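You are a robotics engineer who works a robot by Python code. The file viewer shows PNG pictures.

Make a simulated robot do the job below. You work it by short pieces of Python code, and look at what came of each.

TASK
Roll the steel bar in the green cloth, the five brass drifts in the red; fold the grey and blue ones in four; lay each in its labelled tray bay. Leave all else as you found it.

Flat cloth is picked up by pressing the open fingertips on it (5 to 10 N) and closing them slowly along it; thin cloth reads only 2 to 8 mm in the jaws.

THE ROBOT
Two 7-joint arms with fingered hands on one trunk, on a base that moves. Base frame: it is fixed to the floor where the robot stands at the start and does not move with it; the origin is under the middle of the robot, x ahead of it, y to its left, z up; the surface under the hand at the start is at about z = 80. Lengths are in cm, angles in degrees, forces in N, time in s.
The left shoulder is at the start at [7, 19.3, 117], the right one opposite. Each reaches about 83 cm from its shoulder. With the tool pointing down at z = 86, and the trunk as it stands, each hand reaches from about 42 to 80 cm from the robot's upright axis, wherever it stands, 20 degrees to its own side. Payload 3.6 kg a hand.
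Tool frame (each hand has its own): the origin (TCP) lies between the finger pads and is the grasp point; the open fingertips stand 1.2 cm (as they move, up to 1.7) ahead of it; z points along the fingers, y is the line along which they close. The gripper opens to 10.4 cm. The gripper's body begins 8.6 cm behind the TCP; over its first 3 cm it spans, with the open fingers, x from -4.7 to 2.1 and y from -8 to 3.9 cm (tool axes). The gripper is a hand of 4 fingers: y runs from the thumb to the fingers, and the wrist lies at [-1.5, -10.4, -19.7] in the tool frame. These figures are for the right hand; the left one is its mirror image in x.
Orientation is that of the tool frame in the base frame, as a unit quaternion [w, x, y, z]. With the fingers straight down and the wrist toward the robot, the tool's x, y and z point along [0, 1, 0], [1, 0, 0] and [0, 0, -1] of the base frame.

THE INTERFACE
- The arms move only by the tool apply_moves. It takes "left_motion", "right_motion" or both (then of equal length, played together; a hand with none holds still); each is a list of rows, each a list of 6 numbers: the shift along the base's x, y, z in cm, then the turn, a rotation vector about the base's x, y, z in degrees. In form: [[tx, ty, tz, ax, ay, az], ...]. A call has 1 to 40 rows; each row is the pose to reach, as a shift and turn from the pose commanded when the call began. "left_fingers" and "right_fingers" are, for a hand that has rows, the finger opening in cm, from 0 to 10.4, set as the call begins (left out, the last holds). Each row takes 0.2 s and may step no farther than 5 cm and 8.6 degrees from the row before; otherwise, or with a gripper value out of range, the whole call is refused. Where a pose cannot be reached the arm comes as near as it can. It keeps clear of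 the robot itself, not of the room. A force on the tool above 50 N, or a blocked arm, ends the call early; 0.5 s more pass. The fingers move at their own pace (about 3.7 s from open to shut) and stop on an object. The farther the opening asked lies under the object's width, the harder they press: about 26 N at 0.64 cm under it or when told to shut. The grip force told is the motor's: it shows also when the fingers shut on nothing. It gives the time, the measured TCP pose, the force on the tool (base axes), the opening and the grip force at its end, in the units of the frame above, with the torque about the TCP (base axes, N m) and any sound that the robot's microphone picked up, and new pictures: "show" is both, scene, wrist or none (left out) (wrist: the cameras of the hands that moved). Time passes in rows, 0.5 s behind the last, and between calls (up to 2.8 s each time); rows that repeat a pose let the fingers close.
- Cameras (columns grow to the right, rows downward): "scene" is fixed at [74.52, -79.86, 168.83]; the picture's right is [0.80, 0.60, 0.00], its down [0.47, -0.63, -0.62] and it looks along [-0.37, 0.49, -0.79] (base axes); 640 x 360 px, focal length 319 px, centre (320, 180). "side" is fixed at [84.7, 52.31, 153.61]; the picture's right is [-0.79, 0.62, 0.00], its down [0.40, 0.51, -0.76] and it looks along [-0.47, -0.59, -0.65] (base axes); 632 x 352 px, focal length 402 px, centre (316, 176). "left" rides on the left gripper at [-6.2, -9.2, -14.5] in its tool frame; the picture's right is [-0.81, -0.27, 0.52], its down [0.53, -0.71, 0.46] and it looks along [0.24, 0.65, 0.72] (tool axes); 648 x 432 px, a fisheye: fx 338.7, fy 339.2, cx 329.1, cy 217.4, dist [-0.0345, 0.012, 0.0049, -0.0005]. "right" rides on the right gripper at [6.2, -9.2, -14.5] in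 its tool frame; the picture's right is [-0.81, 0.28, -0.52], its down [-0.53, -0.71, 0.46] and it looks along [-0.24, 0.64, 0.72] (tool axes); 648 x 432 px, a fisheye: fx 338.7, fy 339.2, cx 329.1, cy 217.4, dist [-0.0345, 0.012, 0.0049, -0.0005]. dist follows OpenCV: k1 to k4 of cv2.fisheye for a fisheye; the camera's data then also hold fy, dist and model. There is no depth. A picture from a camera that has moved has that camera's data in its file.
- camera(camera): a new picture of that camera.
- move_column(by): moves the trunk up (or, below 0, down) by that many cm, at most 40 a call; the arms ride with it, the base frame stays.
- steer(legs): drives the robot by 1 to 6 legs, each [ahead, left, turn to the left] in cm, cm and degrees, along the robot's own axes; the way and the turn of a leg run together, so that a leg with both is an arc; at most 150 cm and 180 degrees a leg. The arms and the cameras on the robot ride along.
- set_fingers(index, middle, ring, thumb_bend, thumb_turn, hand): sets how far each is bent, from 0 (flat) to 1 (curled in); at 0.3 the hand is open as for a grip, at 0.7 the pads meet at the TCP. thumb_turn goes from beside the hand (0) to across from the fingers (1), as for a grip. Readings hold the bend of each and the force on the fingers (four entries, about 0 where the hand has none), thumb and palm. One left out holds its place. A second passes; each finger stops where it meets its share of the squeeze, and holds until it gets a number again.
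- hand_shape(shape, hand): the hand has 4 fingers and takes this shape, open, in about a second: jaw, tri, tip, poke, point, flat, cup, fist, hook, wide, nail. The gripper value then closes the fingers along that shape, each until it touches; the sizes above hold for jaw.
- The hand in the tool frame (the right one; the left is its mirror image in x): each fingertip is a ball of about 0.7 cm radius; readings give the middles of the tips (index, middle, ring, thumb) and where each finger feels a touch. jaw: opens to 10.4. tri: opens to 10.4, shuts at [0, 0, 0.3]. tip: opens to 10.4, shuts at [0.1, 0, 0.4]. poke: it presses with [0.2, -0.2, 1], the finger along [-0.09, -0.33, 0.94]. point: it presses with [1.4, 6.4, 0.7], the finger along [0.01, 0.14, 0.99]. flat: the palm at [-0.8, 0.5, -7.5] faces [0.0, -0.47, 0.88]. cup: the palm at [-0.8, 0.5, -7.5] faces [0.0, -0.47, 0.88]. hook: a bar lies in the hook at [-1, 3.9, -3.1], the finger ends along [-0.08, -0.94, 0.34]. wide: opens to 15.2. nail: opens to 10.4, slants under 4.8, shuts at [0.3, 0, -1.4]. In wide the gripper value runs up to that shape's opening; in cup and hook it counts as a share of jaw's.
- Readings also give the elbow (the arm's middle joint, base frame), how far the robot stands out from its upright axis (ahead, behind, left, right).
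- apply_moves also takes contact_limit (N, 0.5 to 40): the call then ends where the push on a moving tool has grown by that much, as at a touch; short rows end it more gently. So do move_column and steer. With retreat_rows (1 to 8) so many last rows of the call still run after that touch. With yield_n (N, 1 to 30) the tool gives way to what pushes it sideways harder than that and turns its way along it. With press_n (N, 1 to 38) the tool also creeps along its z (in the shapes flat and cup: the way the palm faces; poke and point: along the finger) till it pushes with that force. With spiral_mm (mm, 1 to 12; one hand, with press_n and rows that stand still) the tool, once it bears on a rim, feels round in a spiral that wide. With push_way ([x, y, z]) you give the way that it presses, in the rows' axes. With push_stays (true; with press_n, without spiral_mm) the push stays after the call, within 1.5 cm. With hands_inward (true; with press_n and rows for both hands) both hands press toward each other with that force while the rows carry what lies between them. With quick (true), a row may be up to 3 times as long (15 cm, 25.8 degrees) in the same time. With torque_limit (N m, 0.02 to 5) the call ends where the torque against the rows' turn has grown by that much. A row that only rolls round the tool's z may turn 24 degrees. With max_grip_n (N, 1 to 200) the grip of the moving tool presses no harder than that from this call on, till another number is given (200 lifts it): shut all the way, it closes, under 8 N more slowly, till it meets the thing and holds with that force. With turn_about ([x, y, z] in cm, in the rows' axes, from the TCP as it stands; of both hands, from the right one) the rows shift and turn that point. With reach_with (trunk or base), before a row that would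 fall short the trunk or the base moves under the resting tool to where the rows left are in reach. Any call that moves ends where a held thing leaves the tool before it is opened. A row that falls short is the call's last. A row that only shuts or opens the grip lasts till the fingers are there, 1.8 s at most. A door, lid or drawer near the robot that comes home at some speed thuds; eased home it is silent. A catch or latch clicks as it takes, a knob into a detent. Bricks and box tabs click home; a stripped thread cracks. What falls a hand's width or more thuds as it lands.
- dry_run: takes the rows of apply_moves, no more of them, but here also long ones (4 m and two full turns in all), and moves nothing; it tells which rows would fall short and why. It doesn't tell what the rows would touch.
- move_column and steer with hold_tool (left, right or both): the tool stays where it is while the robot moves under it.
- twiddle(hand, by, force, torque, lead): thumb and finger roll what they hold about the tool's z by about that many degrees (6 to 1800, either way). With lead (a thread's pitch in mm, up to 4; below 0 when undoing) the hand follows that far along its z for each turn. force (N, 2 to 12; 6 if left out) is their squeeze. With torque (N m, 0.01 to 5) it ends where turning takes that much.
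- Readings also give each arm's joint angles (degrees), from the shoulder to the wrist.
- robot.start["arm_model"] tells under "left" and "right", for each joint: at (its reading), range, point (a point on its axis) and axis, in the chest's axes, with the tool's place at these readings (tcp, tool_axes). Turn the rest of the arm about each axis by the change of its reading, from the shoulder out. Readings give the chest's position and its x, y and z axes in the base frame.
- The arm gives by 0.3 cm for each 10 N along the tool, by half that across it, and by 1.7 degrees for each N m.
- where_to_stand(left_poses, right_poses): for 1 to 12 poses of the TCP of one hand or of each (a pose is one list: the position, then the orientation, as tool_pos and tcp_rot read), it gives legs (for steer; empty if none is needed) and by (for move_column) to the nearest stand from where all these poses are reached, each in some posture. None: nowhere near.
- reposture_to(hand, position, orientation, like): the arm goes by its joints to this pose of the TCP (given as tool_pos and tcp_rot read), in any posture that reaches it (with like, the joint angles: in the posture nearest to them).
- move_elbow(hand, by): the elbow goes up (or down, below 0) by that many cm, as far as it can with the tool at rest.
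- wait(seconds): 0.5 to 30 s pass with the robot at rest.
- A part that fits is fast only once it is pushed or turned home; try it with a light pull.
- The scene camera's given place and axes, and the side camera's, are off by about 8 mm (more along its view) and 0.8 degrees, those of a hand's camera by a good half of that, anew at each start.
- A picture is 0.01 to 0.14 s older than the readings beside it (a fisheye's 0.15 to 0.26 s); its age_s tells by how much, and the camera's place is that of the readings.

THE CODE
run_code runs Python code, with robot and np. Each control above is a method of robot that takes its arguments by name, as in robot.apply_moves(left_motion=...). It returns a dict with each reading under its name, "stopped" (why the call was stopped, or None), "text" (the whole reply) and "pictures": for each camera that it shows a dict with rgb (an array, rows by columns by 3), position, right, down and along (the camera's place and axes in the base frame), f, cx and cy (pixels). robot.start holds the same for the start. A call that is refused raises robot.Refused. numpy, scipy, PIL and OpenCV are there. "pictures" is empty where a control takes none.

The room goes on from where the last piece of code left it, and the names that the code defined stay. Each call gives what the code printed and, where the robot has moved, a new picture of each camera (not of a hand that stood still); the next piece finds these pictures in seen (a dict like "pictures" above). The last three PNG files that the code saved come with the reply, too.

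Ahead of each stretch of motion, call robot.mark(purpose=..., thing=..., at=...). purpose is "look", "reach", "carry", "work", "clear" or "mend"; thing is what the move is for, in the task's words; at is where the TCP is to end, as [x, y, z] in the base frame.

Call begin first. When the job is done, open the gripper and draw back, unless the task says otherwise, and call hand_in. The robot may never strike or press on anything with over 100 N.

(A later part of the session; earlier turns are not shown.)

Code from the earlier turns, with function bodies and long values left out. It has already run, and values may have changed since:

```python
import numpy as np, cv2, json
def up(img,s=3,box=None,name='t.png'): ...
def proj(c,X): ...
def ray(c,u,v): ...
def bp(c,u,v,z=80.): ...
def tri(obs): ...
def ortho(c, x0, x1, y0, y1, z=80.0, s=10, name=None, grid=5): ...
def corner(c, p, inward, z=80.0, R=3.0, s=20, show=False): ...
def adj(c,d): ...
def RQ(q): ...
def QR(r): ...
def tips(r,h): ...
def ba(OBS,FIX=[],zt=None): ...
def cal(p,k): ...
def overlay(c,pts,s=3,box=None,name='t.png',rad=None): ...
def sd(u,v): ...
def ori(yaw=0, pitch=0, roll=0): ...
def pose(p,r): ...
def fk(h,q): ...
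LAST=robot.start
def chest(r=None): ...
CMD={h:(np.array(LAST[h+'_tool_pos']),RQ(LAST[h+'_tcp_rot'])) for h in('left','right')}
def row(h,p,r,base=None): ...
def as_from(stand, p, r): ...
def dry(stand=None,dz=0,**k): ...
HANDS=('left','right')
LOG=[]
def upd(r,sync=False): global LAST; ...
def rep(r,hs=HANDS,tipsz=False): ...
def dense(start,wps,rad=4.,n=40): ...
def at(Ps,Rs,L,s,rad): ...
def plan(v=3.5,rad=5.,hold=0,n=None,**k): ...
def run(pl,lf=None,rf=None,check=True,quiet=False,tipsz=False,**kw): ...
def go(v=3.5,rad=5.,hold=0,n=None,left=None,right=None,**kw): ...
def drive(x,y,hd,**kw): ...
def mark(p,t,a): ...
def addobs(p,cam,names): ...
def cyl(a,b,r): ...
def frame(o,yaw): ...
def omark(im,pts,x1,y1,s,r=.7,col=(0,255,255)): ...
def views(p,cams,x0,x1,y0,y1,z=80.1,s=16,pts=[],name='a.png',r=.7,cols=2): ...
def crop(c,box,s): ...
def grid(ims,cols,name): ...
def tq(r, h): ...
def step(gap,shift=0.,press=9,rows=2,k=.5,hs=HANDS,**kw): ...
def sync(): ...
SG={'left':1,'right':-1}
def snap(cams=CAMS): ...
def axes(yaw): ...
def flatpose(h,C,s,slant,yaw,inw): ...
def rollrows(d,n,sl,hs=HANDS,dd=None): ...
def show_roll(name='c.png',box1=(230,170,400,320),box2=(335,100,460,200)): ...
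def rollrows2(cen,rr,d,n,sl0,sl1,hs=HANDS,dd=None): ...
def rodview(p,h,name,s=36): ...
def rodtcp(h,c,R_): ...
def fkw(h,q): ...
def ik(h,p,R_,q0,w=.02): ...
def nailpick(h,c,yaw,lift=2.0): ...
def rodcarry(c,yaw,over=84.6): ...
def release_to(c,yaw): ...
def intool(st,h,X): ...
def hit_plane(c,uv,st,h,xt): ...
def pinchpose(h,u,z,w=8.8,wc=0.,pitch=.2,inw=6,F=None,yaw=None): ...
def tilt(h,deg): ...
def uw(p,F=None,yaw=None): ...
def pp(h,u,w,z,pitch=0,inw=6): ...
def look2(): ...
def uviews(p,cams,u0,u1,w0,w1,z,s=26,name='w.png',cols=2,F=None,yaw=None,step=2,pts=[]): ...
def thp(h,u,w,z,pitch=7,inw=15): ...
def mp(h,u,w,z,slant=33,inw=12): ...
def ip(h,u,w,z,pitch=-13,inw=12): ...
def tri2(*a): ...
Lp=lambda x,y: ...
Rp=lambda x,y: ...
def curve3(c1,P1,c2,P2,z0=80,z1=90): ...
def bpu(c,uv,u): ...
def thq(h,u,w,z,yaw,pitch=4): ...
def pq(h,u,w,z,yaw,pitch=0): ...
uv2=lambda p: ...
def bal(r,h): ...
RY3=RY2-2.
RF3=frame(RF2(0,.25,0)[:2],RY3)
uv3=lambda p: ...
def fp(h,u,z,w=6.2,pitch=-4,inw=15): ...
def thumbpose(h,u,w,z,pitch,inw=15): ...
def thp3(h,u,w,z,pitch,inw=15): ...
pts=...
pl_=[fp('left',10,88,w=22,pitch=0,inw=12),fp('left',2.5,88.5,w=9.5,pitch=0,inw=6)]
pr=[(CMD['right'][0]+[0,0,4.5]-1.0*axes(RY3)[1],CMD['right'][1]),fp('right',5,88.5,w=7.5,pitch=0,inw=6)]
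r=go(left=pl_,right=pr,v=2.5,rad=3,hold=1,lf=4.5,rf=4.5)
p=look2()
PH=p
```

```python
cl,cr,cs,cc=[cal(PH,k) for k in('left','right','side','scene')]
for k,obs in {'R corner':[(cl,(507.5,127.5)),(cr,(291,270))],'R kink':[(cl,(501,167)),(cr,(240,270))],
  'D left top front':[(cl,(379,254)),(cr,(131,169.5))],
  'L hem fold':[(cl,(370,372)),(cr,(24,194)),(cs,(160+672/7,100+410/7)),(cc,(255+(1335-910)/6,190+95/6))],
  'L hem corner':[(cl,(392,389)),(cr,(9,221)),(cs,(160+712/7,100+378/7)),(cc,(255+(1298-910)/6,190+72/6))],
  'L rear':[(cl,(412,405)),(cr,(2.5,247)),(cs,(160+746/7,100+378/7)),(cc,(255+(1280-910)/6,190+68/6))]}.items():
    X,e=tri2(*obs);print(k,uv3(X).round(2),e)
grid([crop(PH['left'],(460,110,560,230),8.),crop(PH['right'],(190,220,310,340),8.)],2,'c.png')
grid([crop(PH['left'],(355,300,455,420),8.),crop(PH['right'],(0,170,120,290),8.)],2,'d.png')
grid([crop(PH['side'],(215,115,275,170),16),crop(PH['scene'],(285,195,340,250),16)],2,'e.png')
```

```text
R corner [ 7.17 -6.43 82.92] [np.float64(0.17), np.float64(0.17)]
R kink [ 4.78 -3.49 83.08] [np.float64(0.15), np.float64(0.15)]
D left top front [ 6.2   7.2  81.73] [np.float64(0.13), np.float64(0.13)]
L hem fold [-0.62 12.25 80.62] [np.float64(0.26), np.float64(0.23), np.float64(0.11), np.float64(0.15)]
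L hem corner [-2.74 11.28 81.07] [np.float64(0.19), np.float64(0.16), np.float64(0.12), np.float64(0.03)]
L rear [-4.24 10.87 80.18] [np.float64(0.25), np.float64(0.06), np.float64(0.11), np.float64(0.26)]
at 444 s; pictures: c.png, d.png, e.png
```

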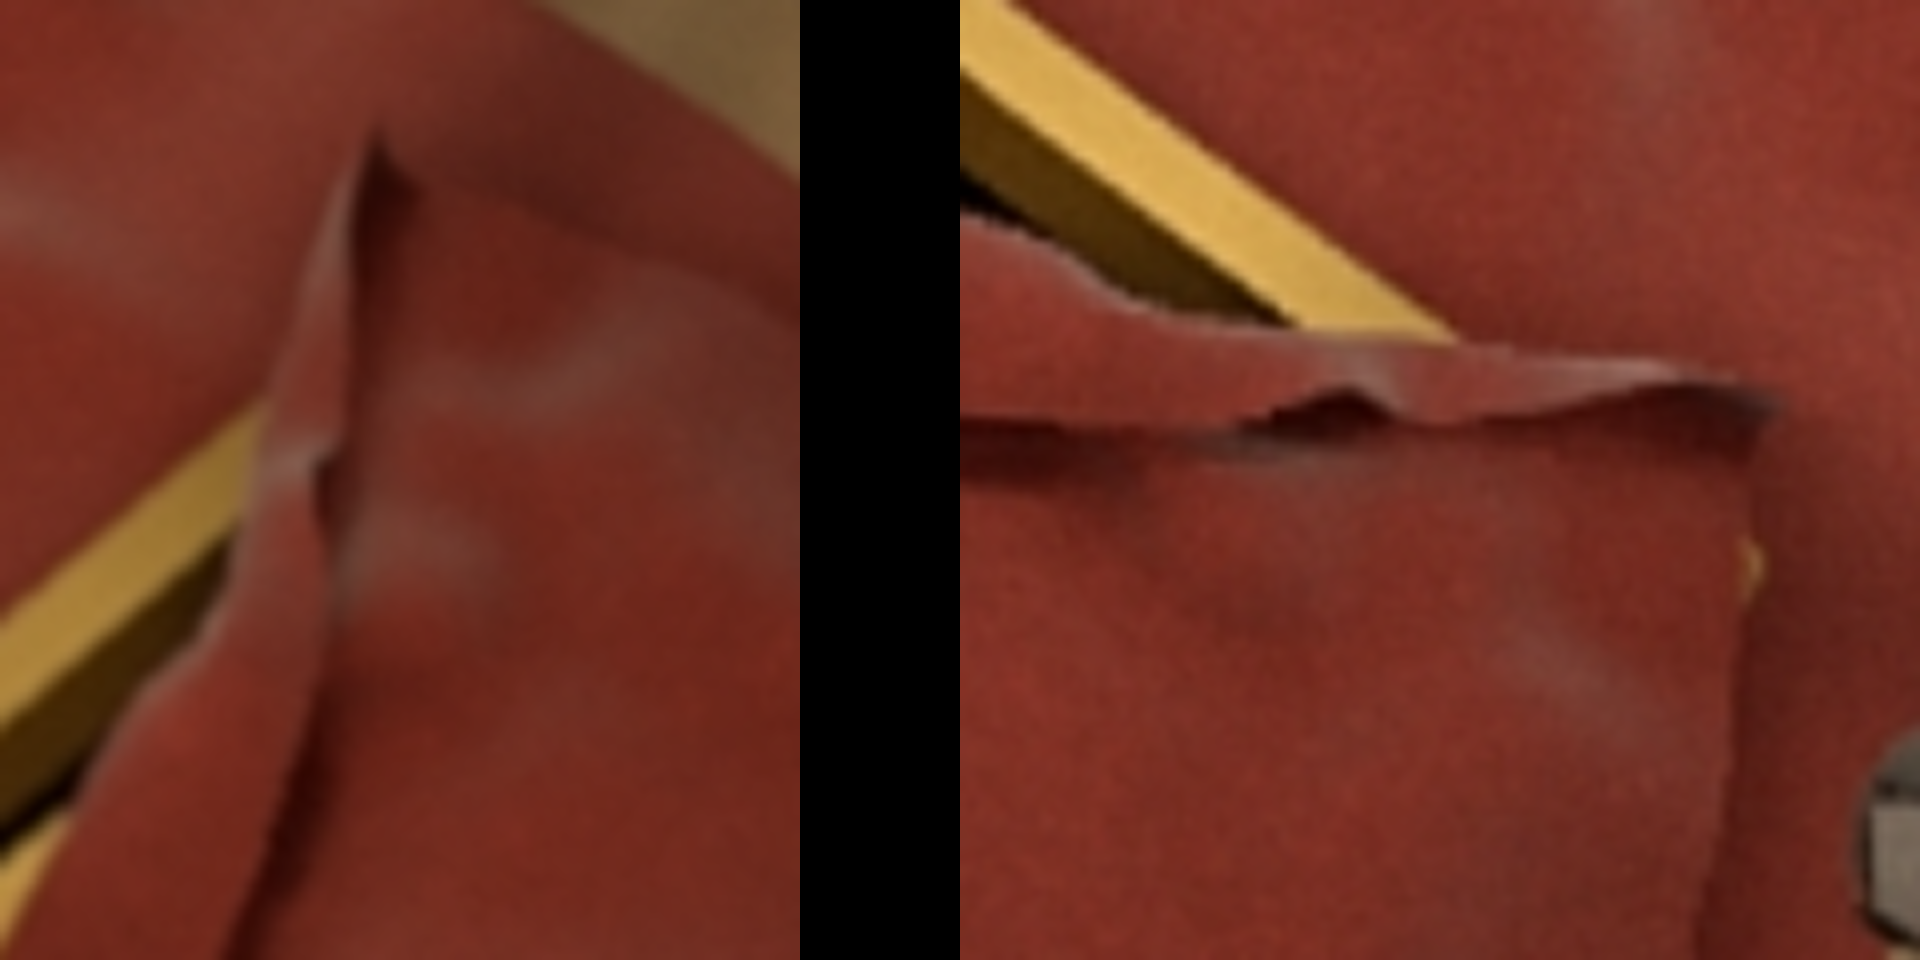

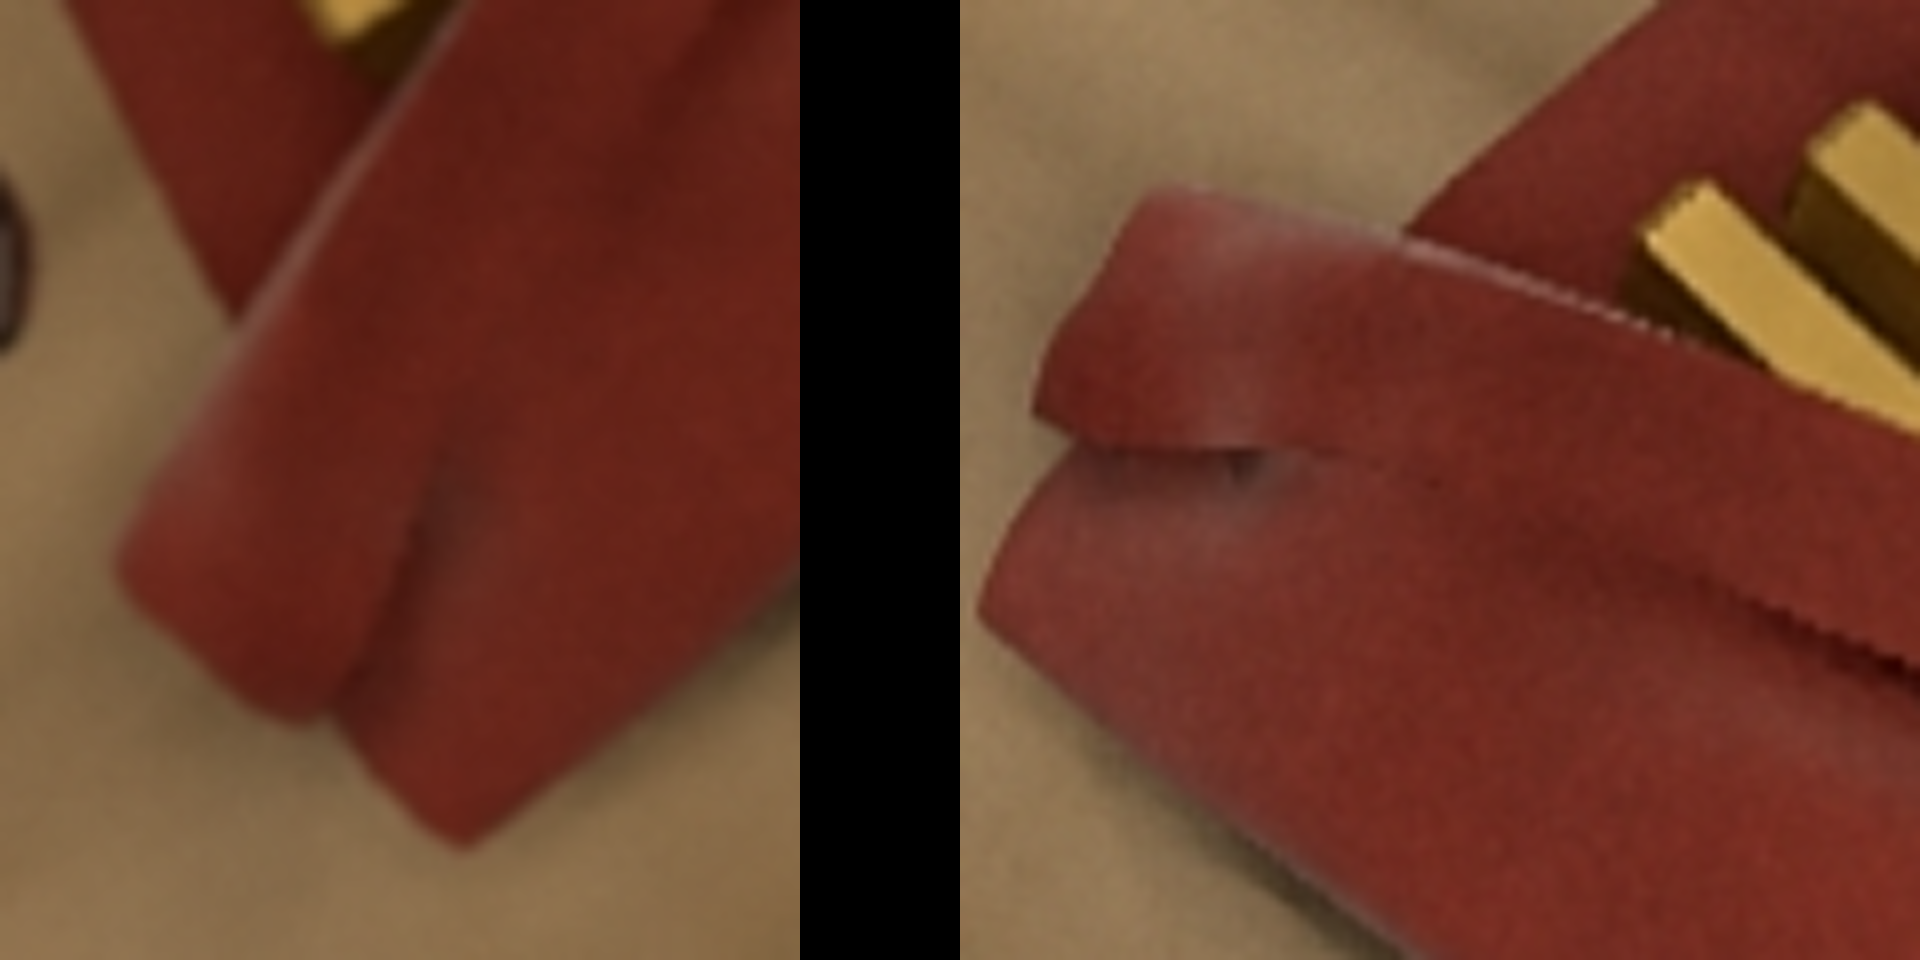

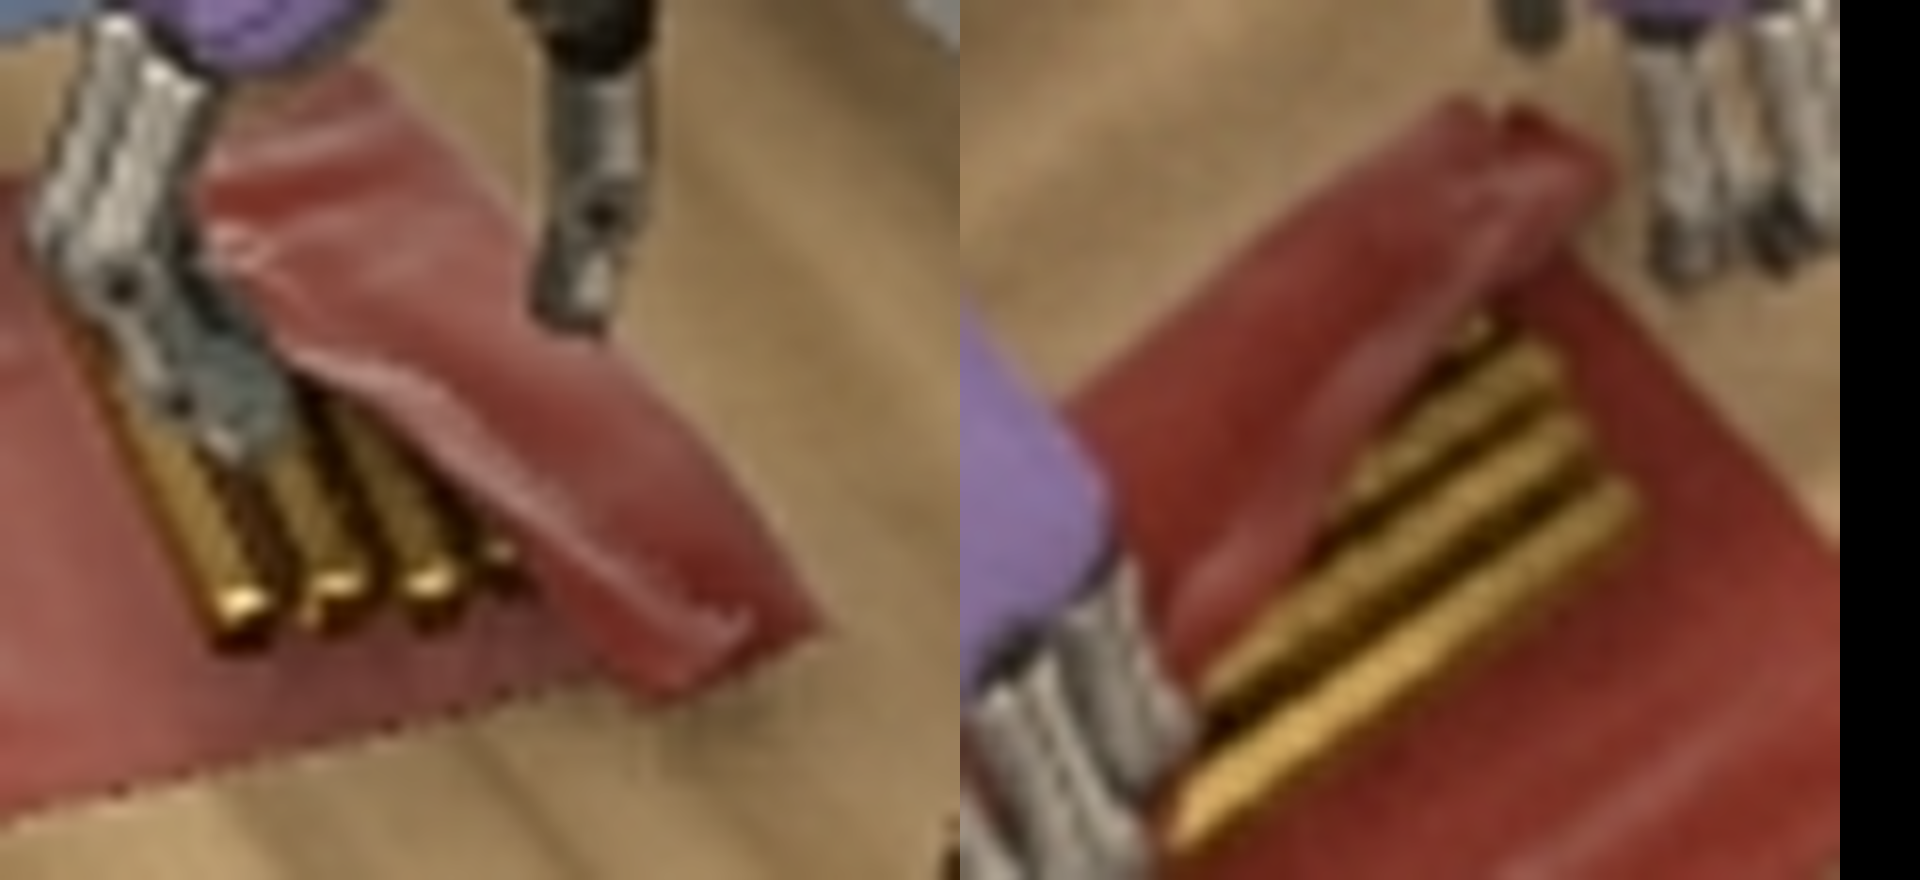

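```python
for e in LOG:
    if 255<e['time']<372:
        s='%.0f '%e['time']
        for h in HANDS:
            R=RQ(e[h+'_tcp_rot']);y=R.apply([0,1,0]);z=R.apply([0,0,1])
            s+='| %s %s yaw %.0f pit %.0f gap %.1f g %.0f Fz %.1f '%(h[0],np.round(e[h+'_tool_pos'],2).tolist(),np.degrees(np.arctan2(y[1],y[0])),np.degrees(np.arcsin(y[2])),e[h+'_finger_gap'],e[h+'_finger_force'],e[h+'_contact_force'][2])
        print(s)
```

```text
257 | l [57.63, -18.96, 79.24] yaw 0 pit 0 gap 1.2 g 8 Fz 3.1 | r [47.99, -62.82, 86.95] yaw 3 pit -0 gap 2.0 g 0 Fz 0.1 
258 | l [57.7, -19.0, 81.13] yaw 1 pit -0 gap 0.9 g 8 Fz -2.0 | r [48.04, -62.81, 86.94] yaw 3 pit -0 gap 2.0 g 0 Fz 0.0 
261 | l [42.98, -44.28, 81.21] yaw -6 pit -0 gap 0.9 g 8 Fz -2.1 | r [48.02, -62.81, 86.94] yaw 3 pit -0 gap 2.0 g 0 Fz 0.1 
262 | l [42.88, -44.26, 80.98] yaw -6 pit -0 gap 0.9 g 8 Fz -1.9 | r [48.02, -62.81, 86.93] yaw 3 pit -0 gap 2.0 g 0 Fz -0.1 
264 | l [42.89, -44.27, 80.95] yaw -6 pit -0 gap 2.1 g 0 Fz 0.0 | r [48.01, -62.81, 86.93] yaw 3 pit -0 gap 2.0 g 0 Fz 0.0 
266 | l [33.78, -33.89, 84.59] yaw -12 pit 0 gap 2.1 g 0 Fz 0.0 | r [31.71, -52.19, 84.6] yaw -0 pit 0 gap 2.0 g 0 Fz 0.0 
267 | l [33.8, -33.91, 84.58] yaw -12 pit -0 gap 9.4 g 0 Fz 0.2 | r [31.75, -52.2, 84.62] yaw -0 pit 0 gap 2.0 g 0 Fz 0.1 
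268 | l [33.8, -33.91, 84.59] yaw -12 pit -0 gap 10.2 g 0 Fz 0.2 | r [31.74, -52.21, 84.61] yaw -0 pit 0 gap 10.0 g 0 Fz 0.2 
271 | l [32.78, -34.17, 81.6] yaw -12 pit -0 gap 4.8 g 0 Fz 0.1 | r [30.81, -51.65, 81.61] yaw -0 pit 0 gap 4.8 g 0 Fz 0.2 
272 | l [32.83, -34.19, 81.17] yaw -12 pit 0 gap 4.9 g 0 Fz 5.3 | r [30.87, -51.61, 81.23] yaw -0 pit 0 gap 4.8 g 0 Fz 8.7 
274 | l [32.94, -34.2, 81.18] yaw -12 pit -0 gap 4.8 g 0 Fz 7.1 | r [30.9, -51.6, 81.25] yaw -0 pit -1 gap 4.8 g 0 Fz 9.2 
277 | l [31.9, -34.09, 81.18] yaw -12 pit -0 gap 0.8 g 14 Fz 7.0 | r [30.04, -51.52, 81.18] yaw -0 pit -0 gap 0.8 g 14 Fz 6.9 
278 | l [32.35, -34.14, 82.67] yaw -12 pit -0 gap 0.0 g 12 Fz 0.0 | r [30.37, -51.65, 82.6] yaw -0 pit -1 gap 0.0 g 0 Fz 0.0 
281 | l [32.35, -34.14, 82.68] yaw -12 pit -0 gap 0.0 g 12 Fz -0.1 | r [31.24, -51.36, 81.3] yaw -0 pit -0 gap 4.6 g 0 Fz 0.1 
282 | l [32.32, -34.13, 82.68] yaw -12 pit -0 gap 0.0 g 12 Fz -0.1 | r [31.29, -51.38, 81.23] yaw -0 pit -0 gap 4.8 g 0 Fz 5.1 
285 | l [32.3, -34.13, 82.7] yaw -12 pit -0 gap 0.0 g 12 Fz -0.2 | r [31.19, -51.27, 81.31] yaw -0 pit -0 gap 0.3 g 5 Fz 7.0 
286 | l [32.34, -34.13, 82.68] yaw -12 pit -0 gap 0.0 g 11 Fz -0.2 | r [31.31, -51.34, 81.22] yaw -0 pit -0 gap 0.3 g 12 Fz 4.1 
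287 | l [32.35, -34.14, 82.68] yaw -12 pit -0 gap 0.0 g 12 Fz -0.1 | r [31.53, -51.36, 82.58] yaw -0 pit -0 gap 0.2 g 12 Fz -0.1 
290 | l [41.47, -35.07, 87.87] yaw -13 pit 0 gap 0.0 g 12 Fz -0.5 | r [40.1, -53.12, 87.44] yaw -0 pit 0 gap 0.2 g 11 Fz -0.8 
292 | l [44.53, -35.6, 88.15] yaw -13 pit 0 gap 0.0 g 12 Fz -0.1 | r [43.18, -53.37, 87.92] yaw -0 pit 0 gap 0.2 g 12 Fz -0.6 
295 | l [47.3, -35.83, 81.86] yaw -13 pit 0 gap 0.0 g 12 Fz 3.1 | r [46.19, -53.69, 81.79] yaw -0 pit 0 gap 0.3 g 12 Fz 1.6 
296 | l [48.69, -36.05, 82.62] yaw -12 pit 0 gap 2.4 g 0 Fz 0.1 | r [47.57, -53.87, 82.66] yaw -0 pit 0 gap 2.2 g 0 Fz -0.2 
298 | l [47.95, -39.09, 83.54] yaw -22 pit 7 gap 2.4 g 0 Fz 0.5 | r [47.31, -51.07, 83.75] yaw 9 pit 7 gap 2.3 g 0 Fz 0.3 
301 | l [54.83, -39.88, 81.57] yaw -22 pit 7 gap 2.4 g 0 Fz 0.1 | r [54.14, -51.88, 81.72] yaw 8 pit 7 gap 2.3 g 0 Fz 0.1 
303 | l [37.17, -37.13, 85.32] yaw -17 pit -4 gap 2.4 g 0 Fz -0.1 | r [36.36, -50.49, 85.44] yaw 4 pit -4 gap 2.3 g 0 Fz 0.0 
304 | l [37.21, -37.15, 85.32] yaw -17 pit -4 gap 9.6 g 0 Fz 0.2 | r [36.4, -50.51, 85.43] yaw 4 pit -4 gap 2.3 g 0 Fz 0.0 
305 | l [37.2, -37.14, 85.31] yaw -17 pit -4 gap 0.0 g 0 Fz 0.1 | r [36.41, -50.5, 85.44] yaw 4 pit -4 gap 9.6 g 0 Fz 0.0 
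307 | l [36.38, -36.99, 82.01] yaw -17 pit -4 gap 0.0 g 0 Fz 0.0 | r [35.38, -50.32, 81.69] yaw 4 pit -4 gap 9.6 g 0 Fz 0.0 
308 | l [36.32, -37.08, 81.64] yaw -17 pit -4 gap 0.0 g 0 Fz 0.2 | r [35.31, -50.31, 81.29] yaw 4 pit -4 gap 0.0 g 0 Fz 0.6 
312 | l [37.13, -37.18, 81.21] yaw -17 pit -4 gap 0.0 g 0 Fz 0.5 | r [36.14, -50.43, 80.95] yaw 4 pit -4 gap 0.0 g 0 Fz 2.3 
315 | l [43.04, -37.9, 80.16] yaw -17 pit -4 gap 9.6 g 0 Fz 0.1 | r [42.24, -51.11, 79.94] yaw 4 pit -4 gap 0.0 g 0 Fz 0.3 
317 | l [51.83, -34.56, 85.97] yaw -16 pit -8 gap 9.6 g 0 Fz 0.2 | r [49.96, -50.81, 86.01] yaw 5 pit -9 gap 0.0 g 0 Fz -0.1 
318 | l [51.81, -34.56, 85.98] yaw -16 pit -8 gap 9.7 g 0 Fz 0.2 | r [49.95, -50.81, 86.0] yaw 5 pit -9 gap 0.0 g 0 Fz 0.0 
319 | l [51.82, -34.57, 85.99] yaw -16 pit -8 gap 9.9 g 0 Fz 0.1 | r [49.95, -50.8, 86.0] yaw 5 pit -9 gap 9.7 g 0 Fz 0.0 
325 | l [51.82, -34.57, 85.99] yaw -16 pit -8 gap 9.9 g 0 Fz 0.1 | r [46.27, -50.99, 82.75] yaw 6 pit -13 gap 9.5 g 0 Fz 0.4 
333 | l [44.94, -35.06, 82.75] yaw -16 pit -13 gap 9.9 g 0 Fz 0.2 | r [46.27, -50.98, 82.73] yaw 6 pit -13 gap 9.4 g 0 Fz 0.0 
338 | l [45.87, -37.81, 82.81] yaw -21 pit -13 gap 9.7 g 0 Fz 0.5 | r [44.54, -51.01, 82.76] yaw 9 pit -13 gap 9.4 g 0 Fz 0.6 
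341 | l [43.14, -37.48, 82.84] yaw -21 pit -13 gap 9.9 g 0 Fz 1.0 | r [41.3, -50.67, 82.75] yaw 9 pit -13 gap 9.4 g 0 Fz 0.9 
346 | l [47.03, -34.76, 86.2] yaw -20 pit -0 gap 3.5 g 0 Fz 0.1 | r [42.9, -52.64, 86.13] yaw -8 pit -0 gap 3.3 g 0 Fz 0.0 
348 | l [47.17, -33.62, 86.18] yaw -20 pit -0 gap 3.3 g 0 Fz 0.3 | r [43.03, -50.94, 82.79] yaw -8 pit 0 gap 2.4 g 0 Fz 0.2 
350 | l [47.18, -33.62, 86.17] yaw -20 pit -0 gap 3.3 g 0 Fz 0.0 | r [43.08, -50.93, 82.82] yaw -8 pit 0 gap 0.0 g 11 Fz 0.1 
353 | l [47.17, -33.62, 86.17] yaw -20 pit -0 gap 3.3 g 0 Fz 0.2 | r [43.96, -51.04, 88.46] yaw -8 pit 0 gap 0.0 g 11 Fz -0.1 
355 | l [47.51, -41.36, 83.54] yaw -29 pit 4 gap 3.3 g 0 Fz 0.2 | r [45.3, -51.2, 88.42] yaw 3 pit -0 gap 0.0 g 11 Fz 0.0 
359 | l [54.52, -37.1, 81.8] yaw -20 pit 4 gap 3.3 g 0 Fz 0.2 | r [47.82, -52.15, 81.88] yaw -7 pit -0 gap 0.0 g 11 Fz 0.2 
361 | l [56.07, -39.16, 82.04] yaw -21 pit 0 gap 3.8 g 0 Fz 0.2 | r [51.12, -55.48, 81.94] yaw -6 pit -0 gap 3.9 g 0 Fz 0.0 
362 | l [55.72, -39.05, 81.34] yaw -21 pit -1 gap 3.8 g 0 Fz 0.2 | r [50.77, -55.27, 81.35] yaw -6 pit -1 gap 3.9 g 0 Fz 0.4 
363 | l [55.75, -39.07, 81.16] yaw -20 pit -0 gap 4.0 g 0 Fz 7.2 | r [50.76, -55.27, 81.26] yaw -6 pit -0 gap 3.9 g 0 Fz 7.9 
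364 | l [55.71, -39.17, 81.23] yaw -21 pit 0 gap 3.6 g 0 Fz 6.8 | r [50.68, -55.19, 81.24] yaw -6 pit 0 gap 4.0 g 0 Fz 6.6 
368 | l [53.6, -38.69, 81.21] yaw -21 pit 0 gap 0.0 g 13 Fz 6.2 | r [48.63, -54.66, 81.27] yaw -6 pit 0 gap 0.0 g 13 Fz 5.9 
369 | l [53.14, -38.55, 82.88] yaw -20 pit -0 gap 0.0 g 12 Fz 0.3 | r [48.19, -54.68, 82.87] yaw -6 pit -0 gap 0.0 g 12 Fz -0.3
at 444 s; pictures: none, as the robot has not moved
```

```python
Rg=ori(RY3+26,0)
g=RF3(6.5,-5.3,82.82)
mark('mend','red cloth',g)
pl_=[fp('left',1.5,87.5,w=11.5,pitch=0,inw=6)]
r=go(left=pl_,right=[(g+[0,0,2.2],Rg),(g,Rg)],v=1.3,rad=1,hold=1,rf=2.5,lf=3.2,tipsz=True)
print([uv3(t).round(2).tolist() for t in tips(r,'right')])
p=snap()
grid([crop(p['left'],(330,60,648,300),3.),crop(p['right'],(160,160,420,400),3.)],2,'c.png')
```

```text
t 446.6 stopped None base [-10.91, -38.9, -6.0] chest [-5.34, -39.46, 117.96]
  left [42.89, -32.67, 87.42] F [0.9, 0.0, 0.1] T [0.01, 0.12, -0.03] gap 3.28 grip 0.1 ff [0.0, 0.0, 0.0, 0.0, 0.1, 0.0] q [59.9, 30.6, -33.7, 114.7, 29.4, -87.0, 27.7]
    tips [[-0.59, 2.3, 0.37], [1.13, 2.31, 0.35], [2.73, 2.33, 0.06], [-0.01, -2.45, 0.31]] world [[44.82, -34.06, 87.05], [45.45, -32.46, 87.07], [46.05, -30.98, 87.37], [40.6, -31.79, 87.11]]
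  right [43.19, -50.24, 82.78] F [-0.2, 0.4, 0.3] T [-0.05, 0.0, -0.03] gap 2.52 grip 0.1 ff [0.0, 0.0, 0.0, 0.1, 0.1, 0.0] q [70.0, 28.8, -54.1, 103.5, 27.6, -76.1, 39.7]
    tips [[0.57, 1.85, 0.39], [-1.1, 1.99, 0.33], [-2.72, 1.96, -0.01], [0.02, -2.0, 0.33]] world [[44.91, -49.35, 82.38], [45.34, -50.97, 82.45], [45.6, -52.57, 82.79], [41.22, -50.58, 82.46]]
[[7.87, -3.98, 82.38], [8.72, -5.43, 82.45], [9.4, -6.9, 82.79], [4.64, -6.16, 82.46]]
at 447 s; pictures: scene, right, left, side, c.png
```

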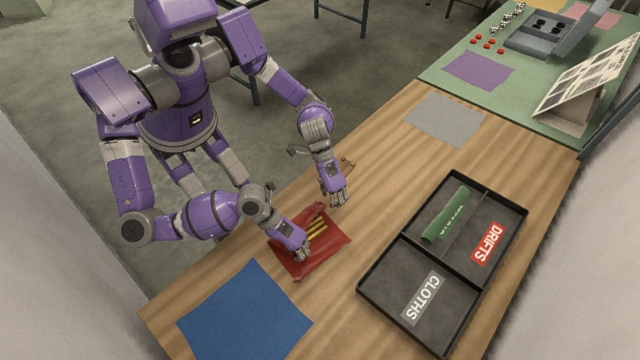

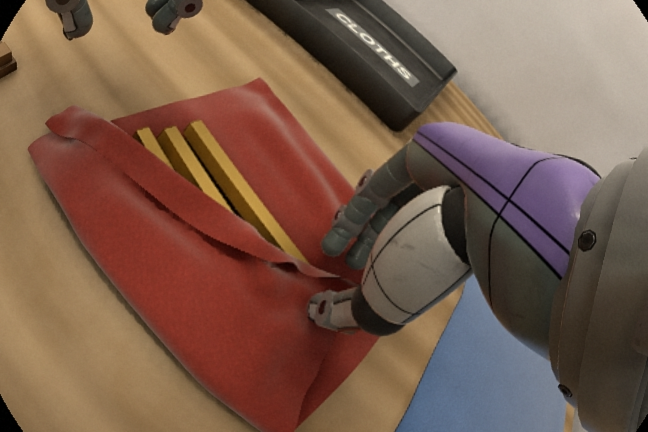

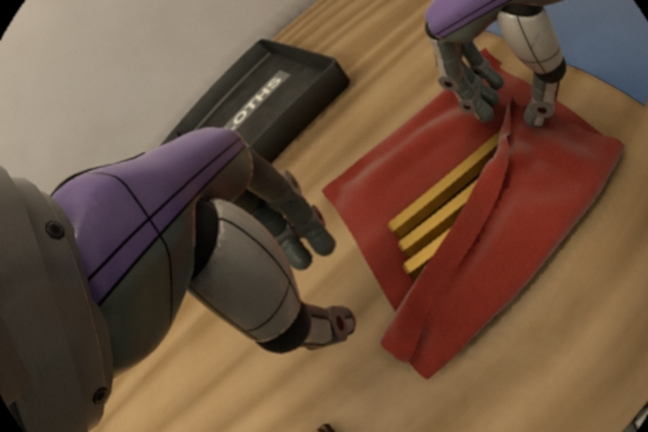

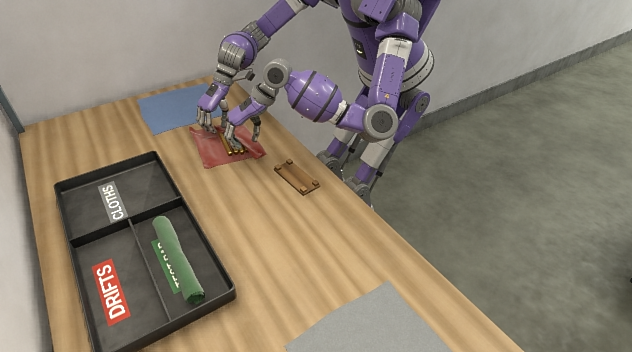

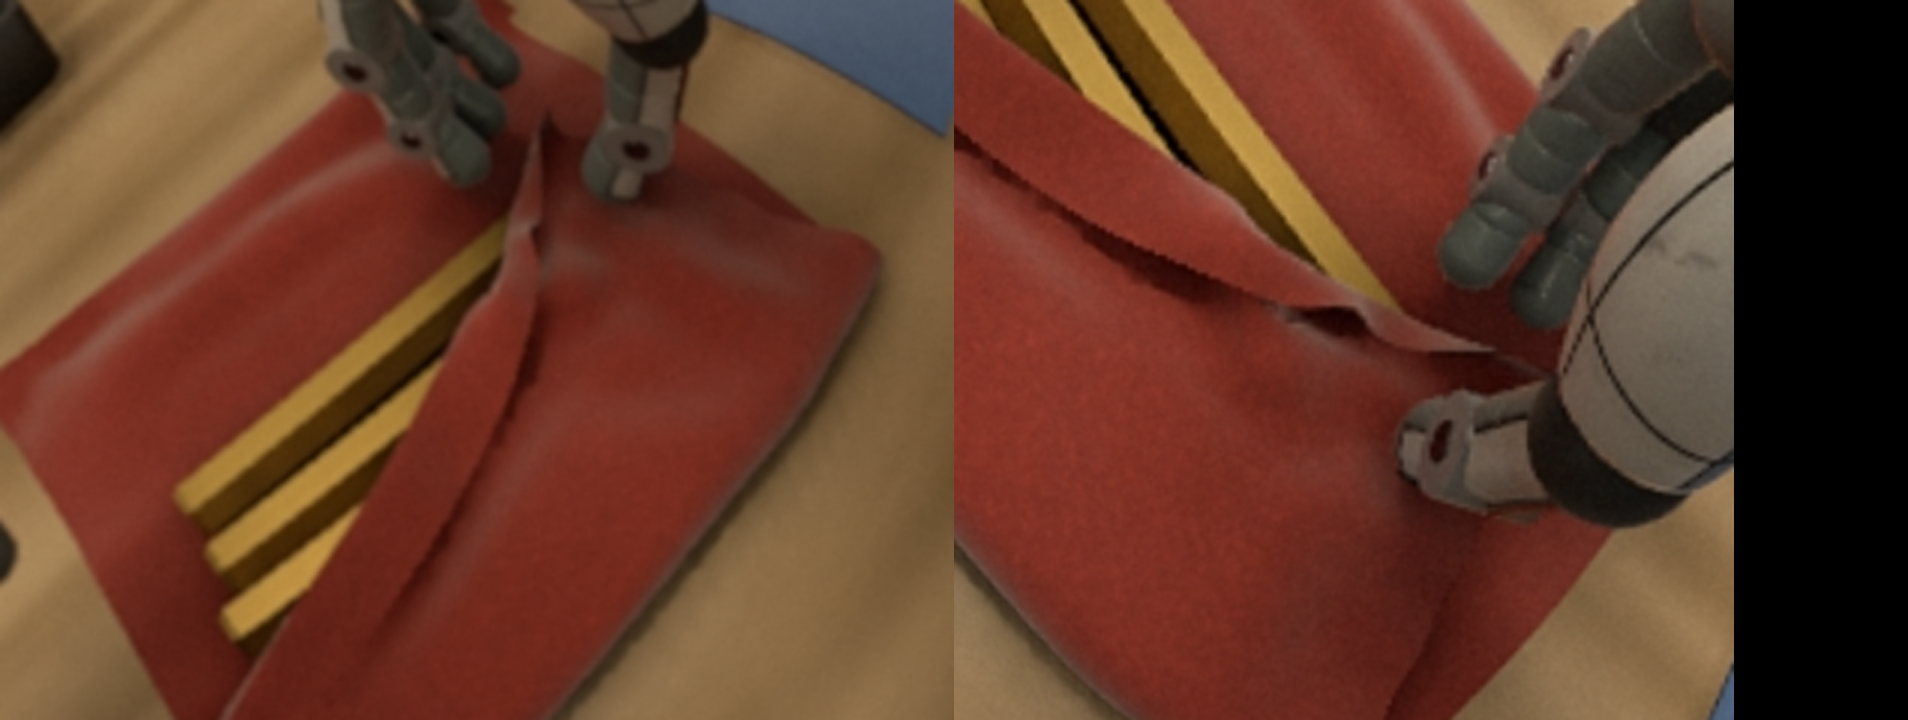

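```python
r=go(right=[CMD['right']],n=10,rf=0,max_grip_n=11)
mark('mend','red cloth',RF3(3.2,-8.0,88.2))
r=go(right=[(RF3(6.2,-5.6,84.2),Rg),(RF3(5.0,-7.2,86.5),ori(RY3+15,0)),(RF3(3.2,-8.0,88.2),ori(RY3+8,0))],v=.9,rad=1,hold=1)
p=look2();PH=p
```

```text
t 450.2 stopped None base [-10.91, -38.9, -6.0] chest [-5.34, -39.46, 117.96]
  right [43.19, -50.23, 82.81] F [-0.1, 0.4, 0.5] T [-0.07, -0.01, -0.04] gap 0.0 grip 11.1 ff [0.1, 0.1, 0.0, 0.1, 0.1, 0.1] q [70.1, 28.8, -54.1, 103.6, 27.5, -76.1, 39.7]
t 453.7 stopped None base [-10.91, -38.9, -6.0] chest [-5.35, -39.45, 118.02]
  right [39.32, -52.0, 88.15] F [0.1, 0.4, 0.3] T [-0.05, 0.02, -0.02] gap 0.0 grip 11.1 ff [0.0, 0.1, 0.1, 0.1, 0.0, 0.1] q [70.2, 29.3, -51.4, 117.4, 21.6, -97.5, 57.8]
at 454 s; pictures: scene, right, side, c.png, d.png
```

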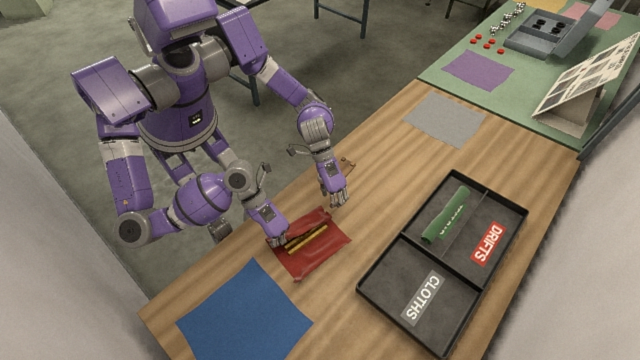

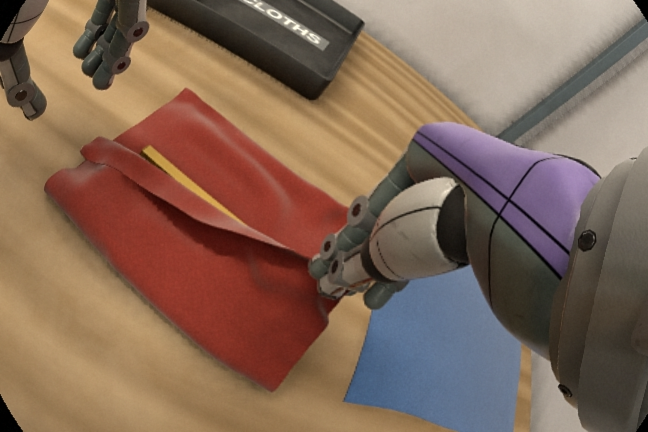

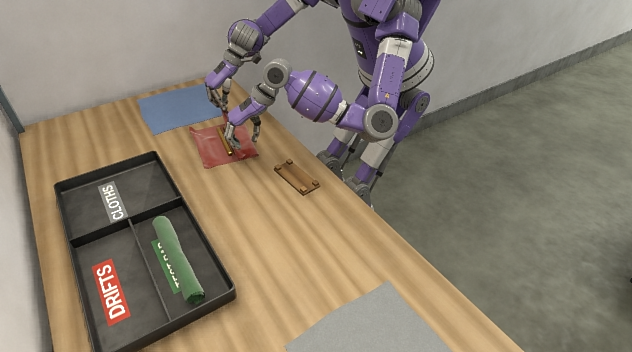

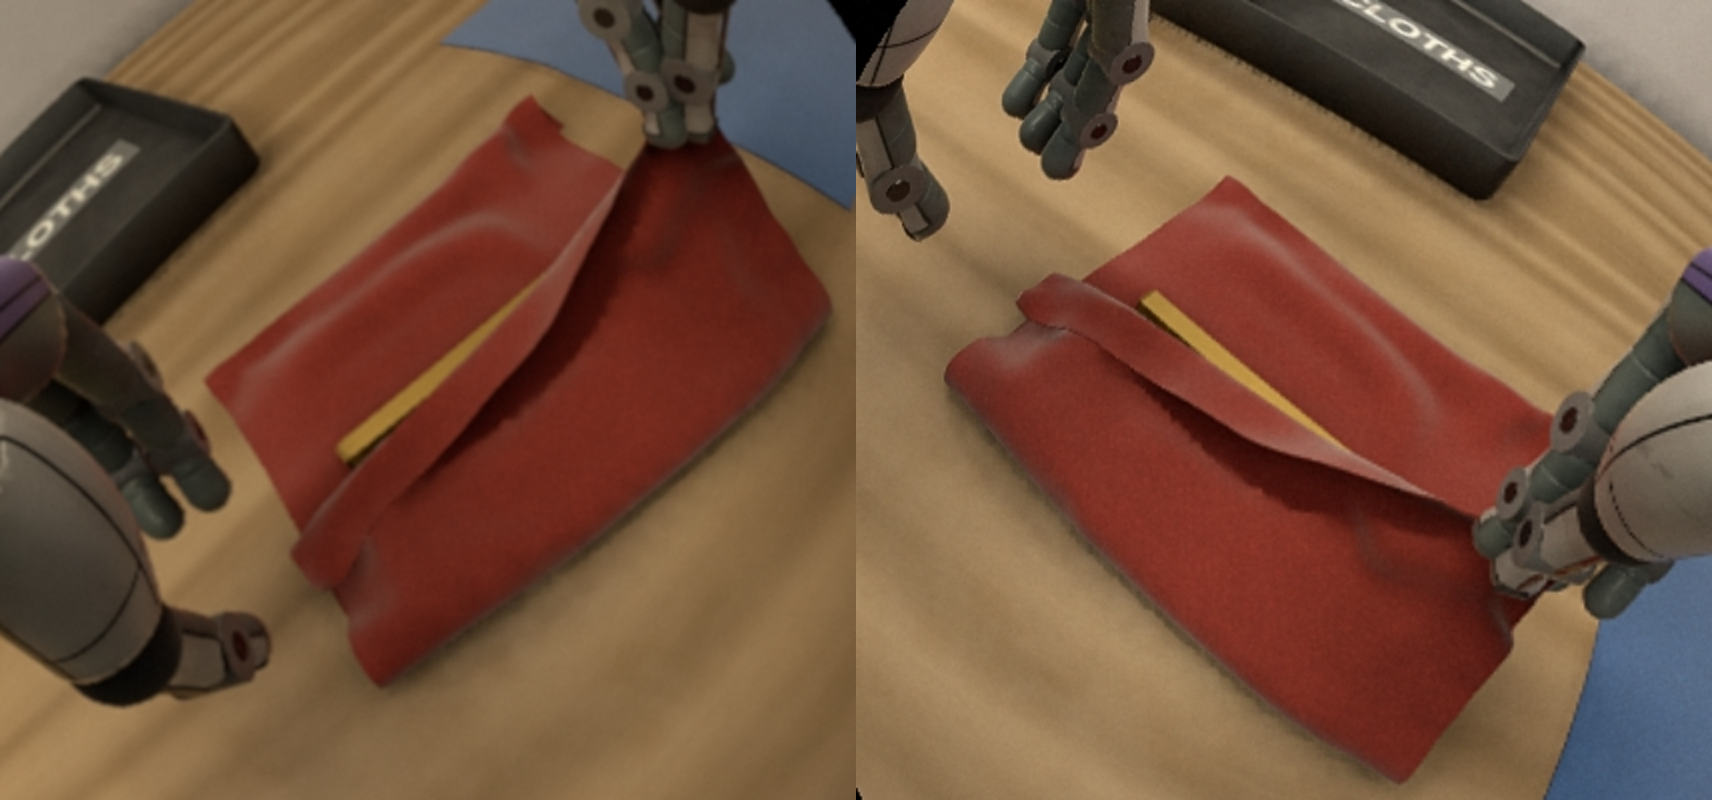

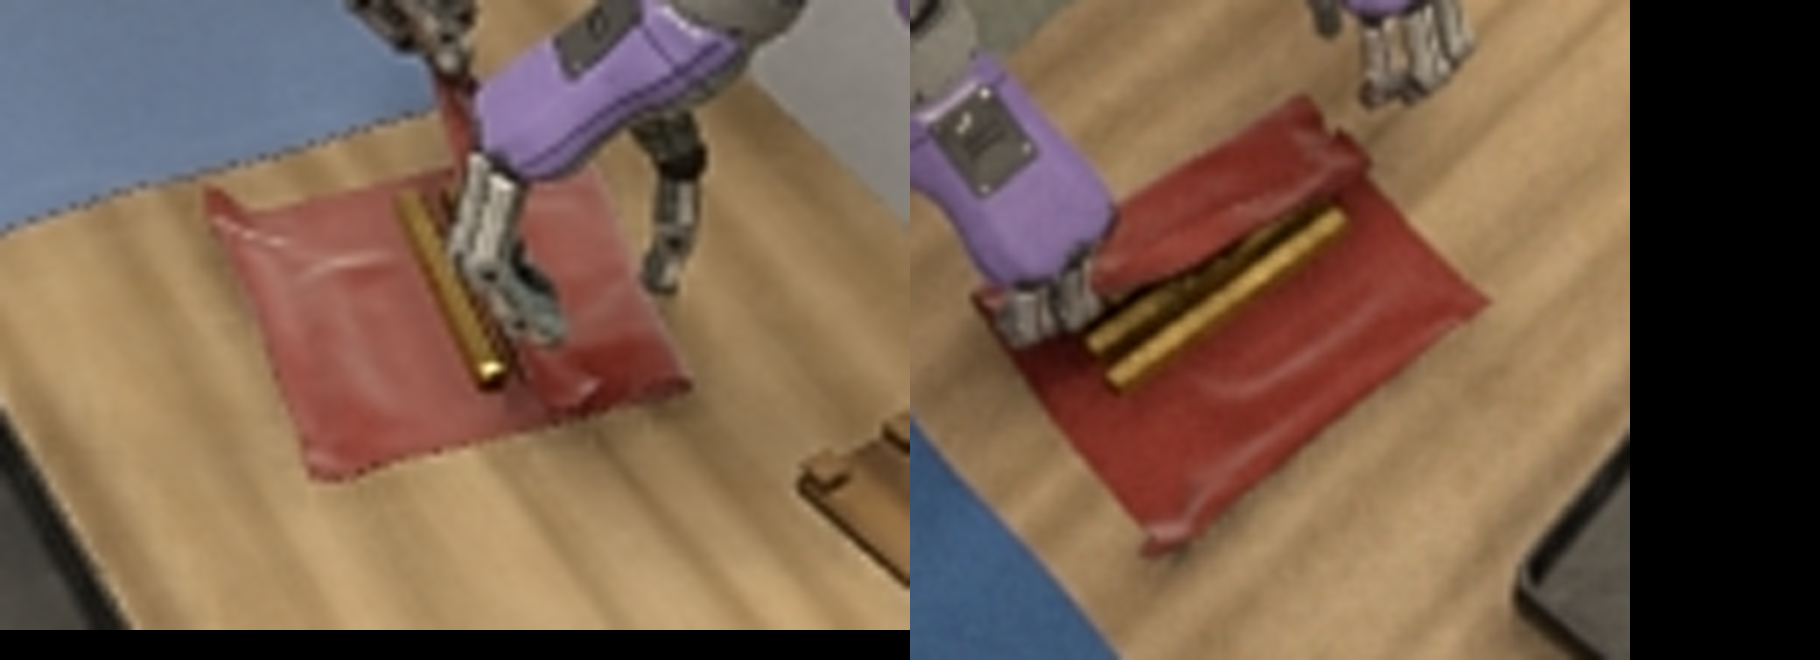

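```python
cl,cr,cs,cc=[cal(PH,k) for k in('left','right','side','scene')]
Lp=np.array([(542.5,72.5),(520,117.5),(500,152.5),(480,182.5),(455,212.5),(430,237.5),(410,257.5),(387.5,293.5)])
Rp=np.array([(282,247.5),(242,234),(202,221.5),(172,206),(142,189),(112,167.5),(87,159)])
t=np.linspace(0,len(Lp)-1,300);Ld=np.c_[np.interp(t,range(len(Lp)),Lp[:,0]),np.interp(t,range(len(Lp)),Lp[:,1])]
for b in Rp:
    res=[tri2((cl,a),(cr,b)) for a in Ld];ok=[(float(e[0]),i) for i,(X,e) in enumerate(res) if 80<X[2]<90]
    e,i=min(ok);c=[uv3(res[j][0]).round(1).tolist() for ee,j in ok if ee<e+.03]
    print(b,e,c[0],c[-1])
print(uv3(cl['position']).round(1),uv3(cr['position']).round(1))
uviews(PH,['left','right','scene','side'],-4,9,-12,12,83.5,s=36,F=RF3,yaw=RY3,name='w.png',step=1)
```

```text
[282.  247.5] 0.07 [1.8, -4.6, 89.5] [2.0, -4.6, 89.2]
[242. 234.] 0.0 [0.8, -2.7, 90.0] [1.0, -2.7, 89.6]
[202.  221.5] 0.0 [0.6, -1.0, 89.0] [1.1, -0.8, 87.9]
[172. 206.] 0.0 [-0.3, 0.3, 90.0] [-0.0, 0.5, 89.3]
[142. 189.] 0.05 [-0.8, 1.8, 90.0] [-0.4, 2.0, 89.3]
[112.  167.5] 0.12 [-1.1, 3.4, 90.0] [2.5, 7.5, 82.2]
[ 87. 159.] 0.0 [-1.5, 4.7, 90.0] [0.9, 8.2, 84.1]
[ -8.2   6.  101.6] [ -6.8  -3.  102.4]
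at 454 s; pictures: w.png
```

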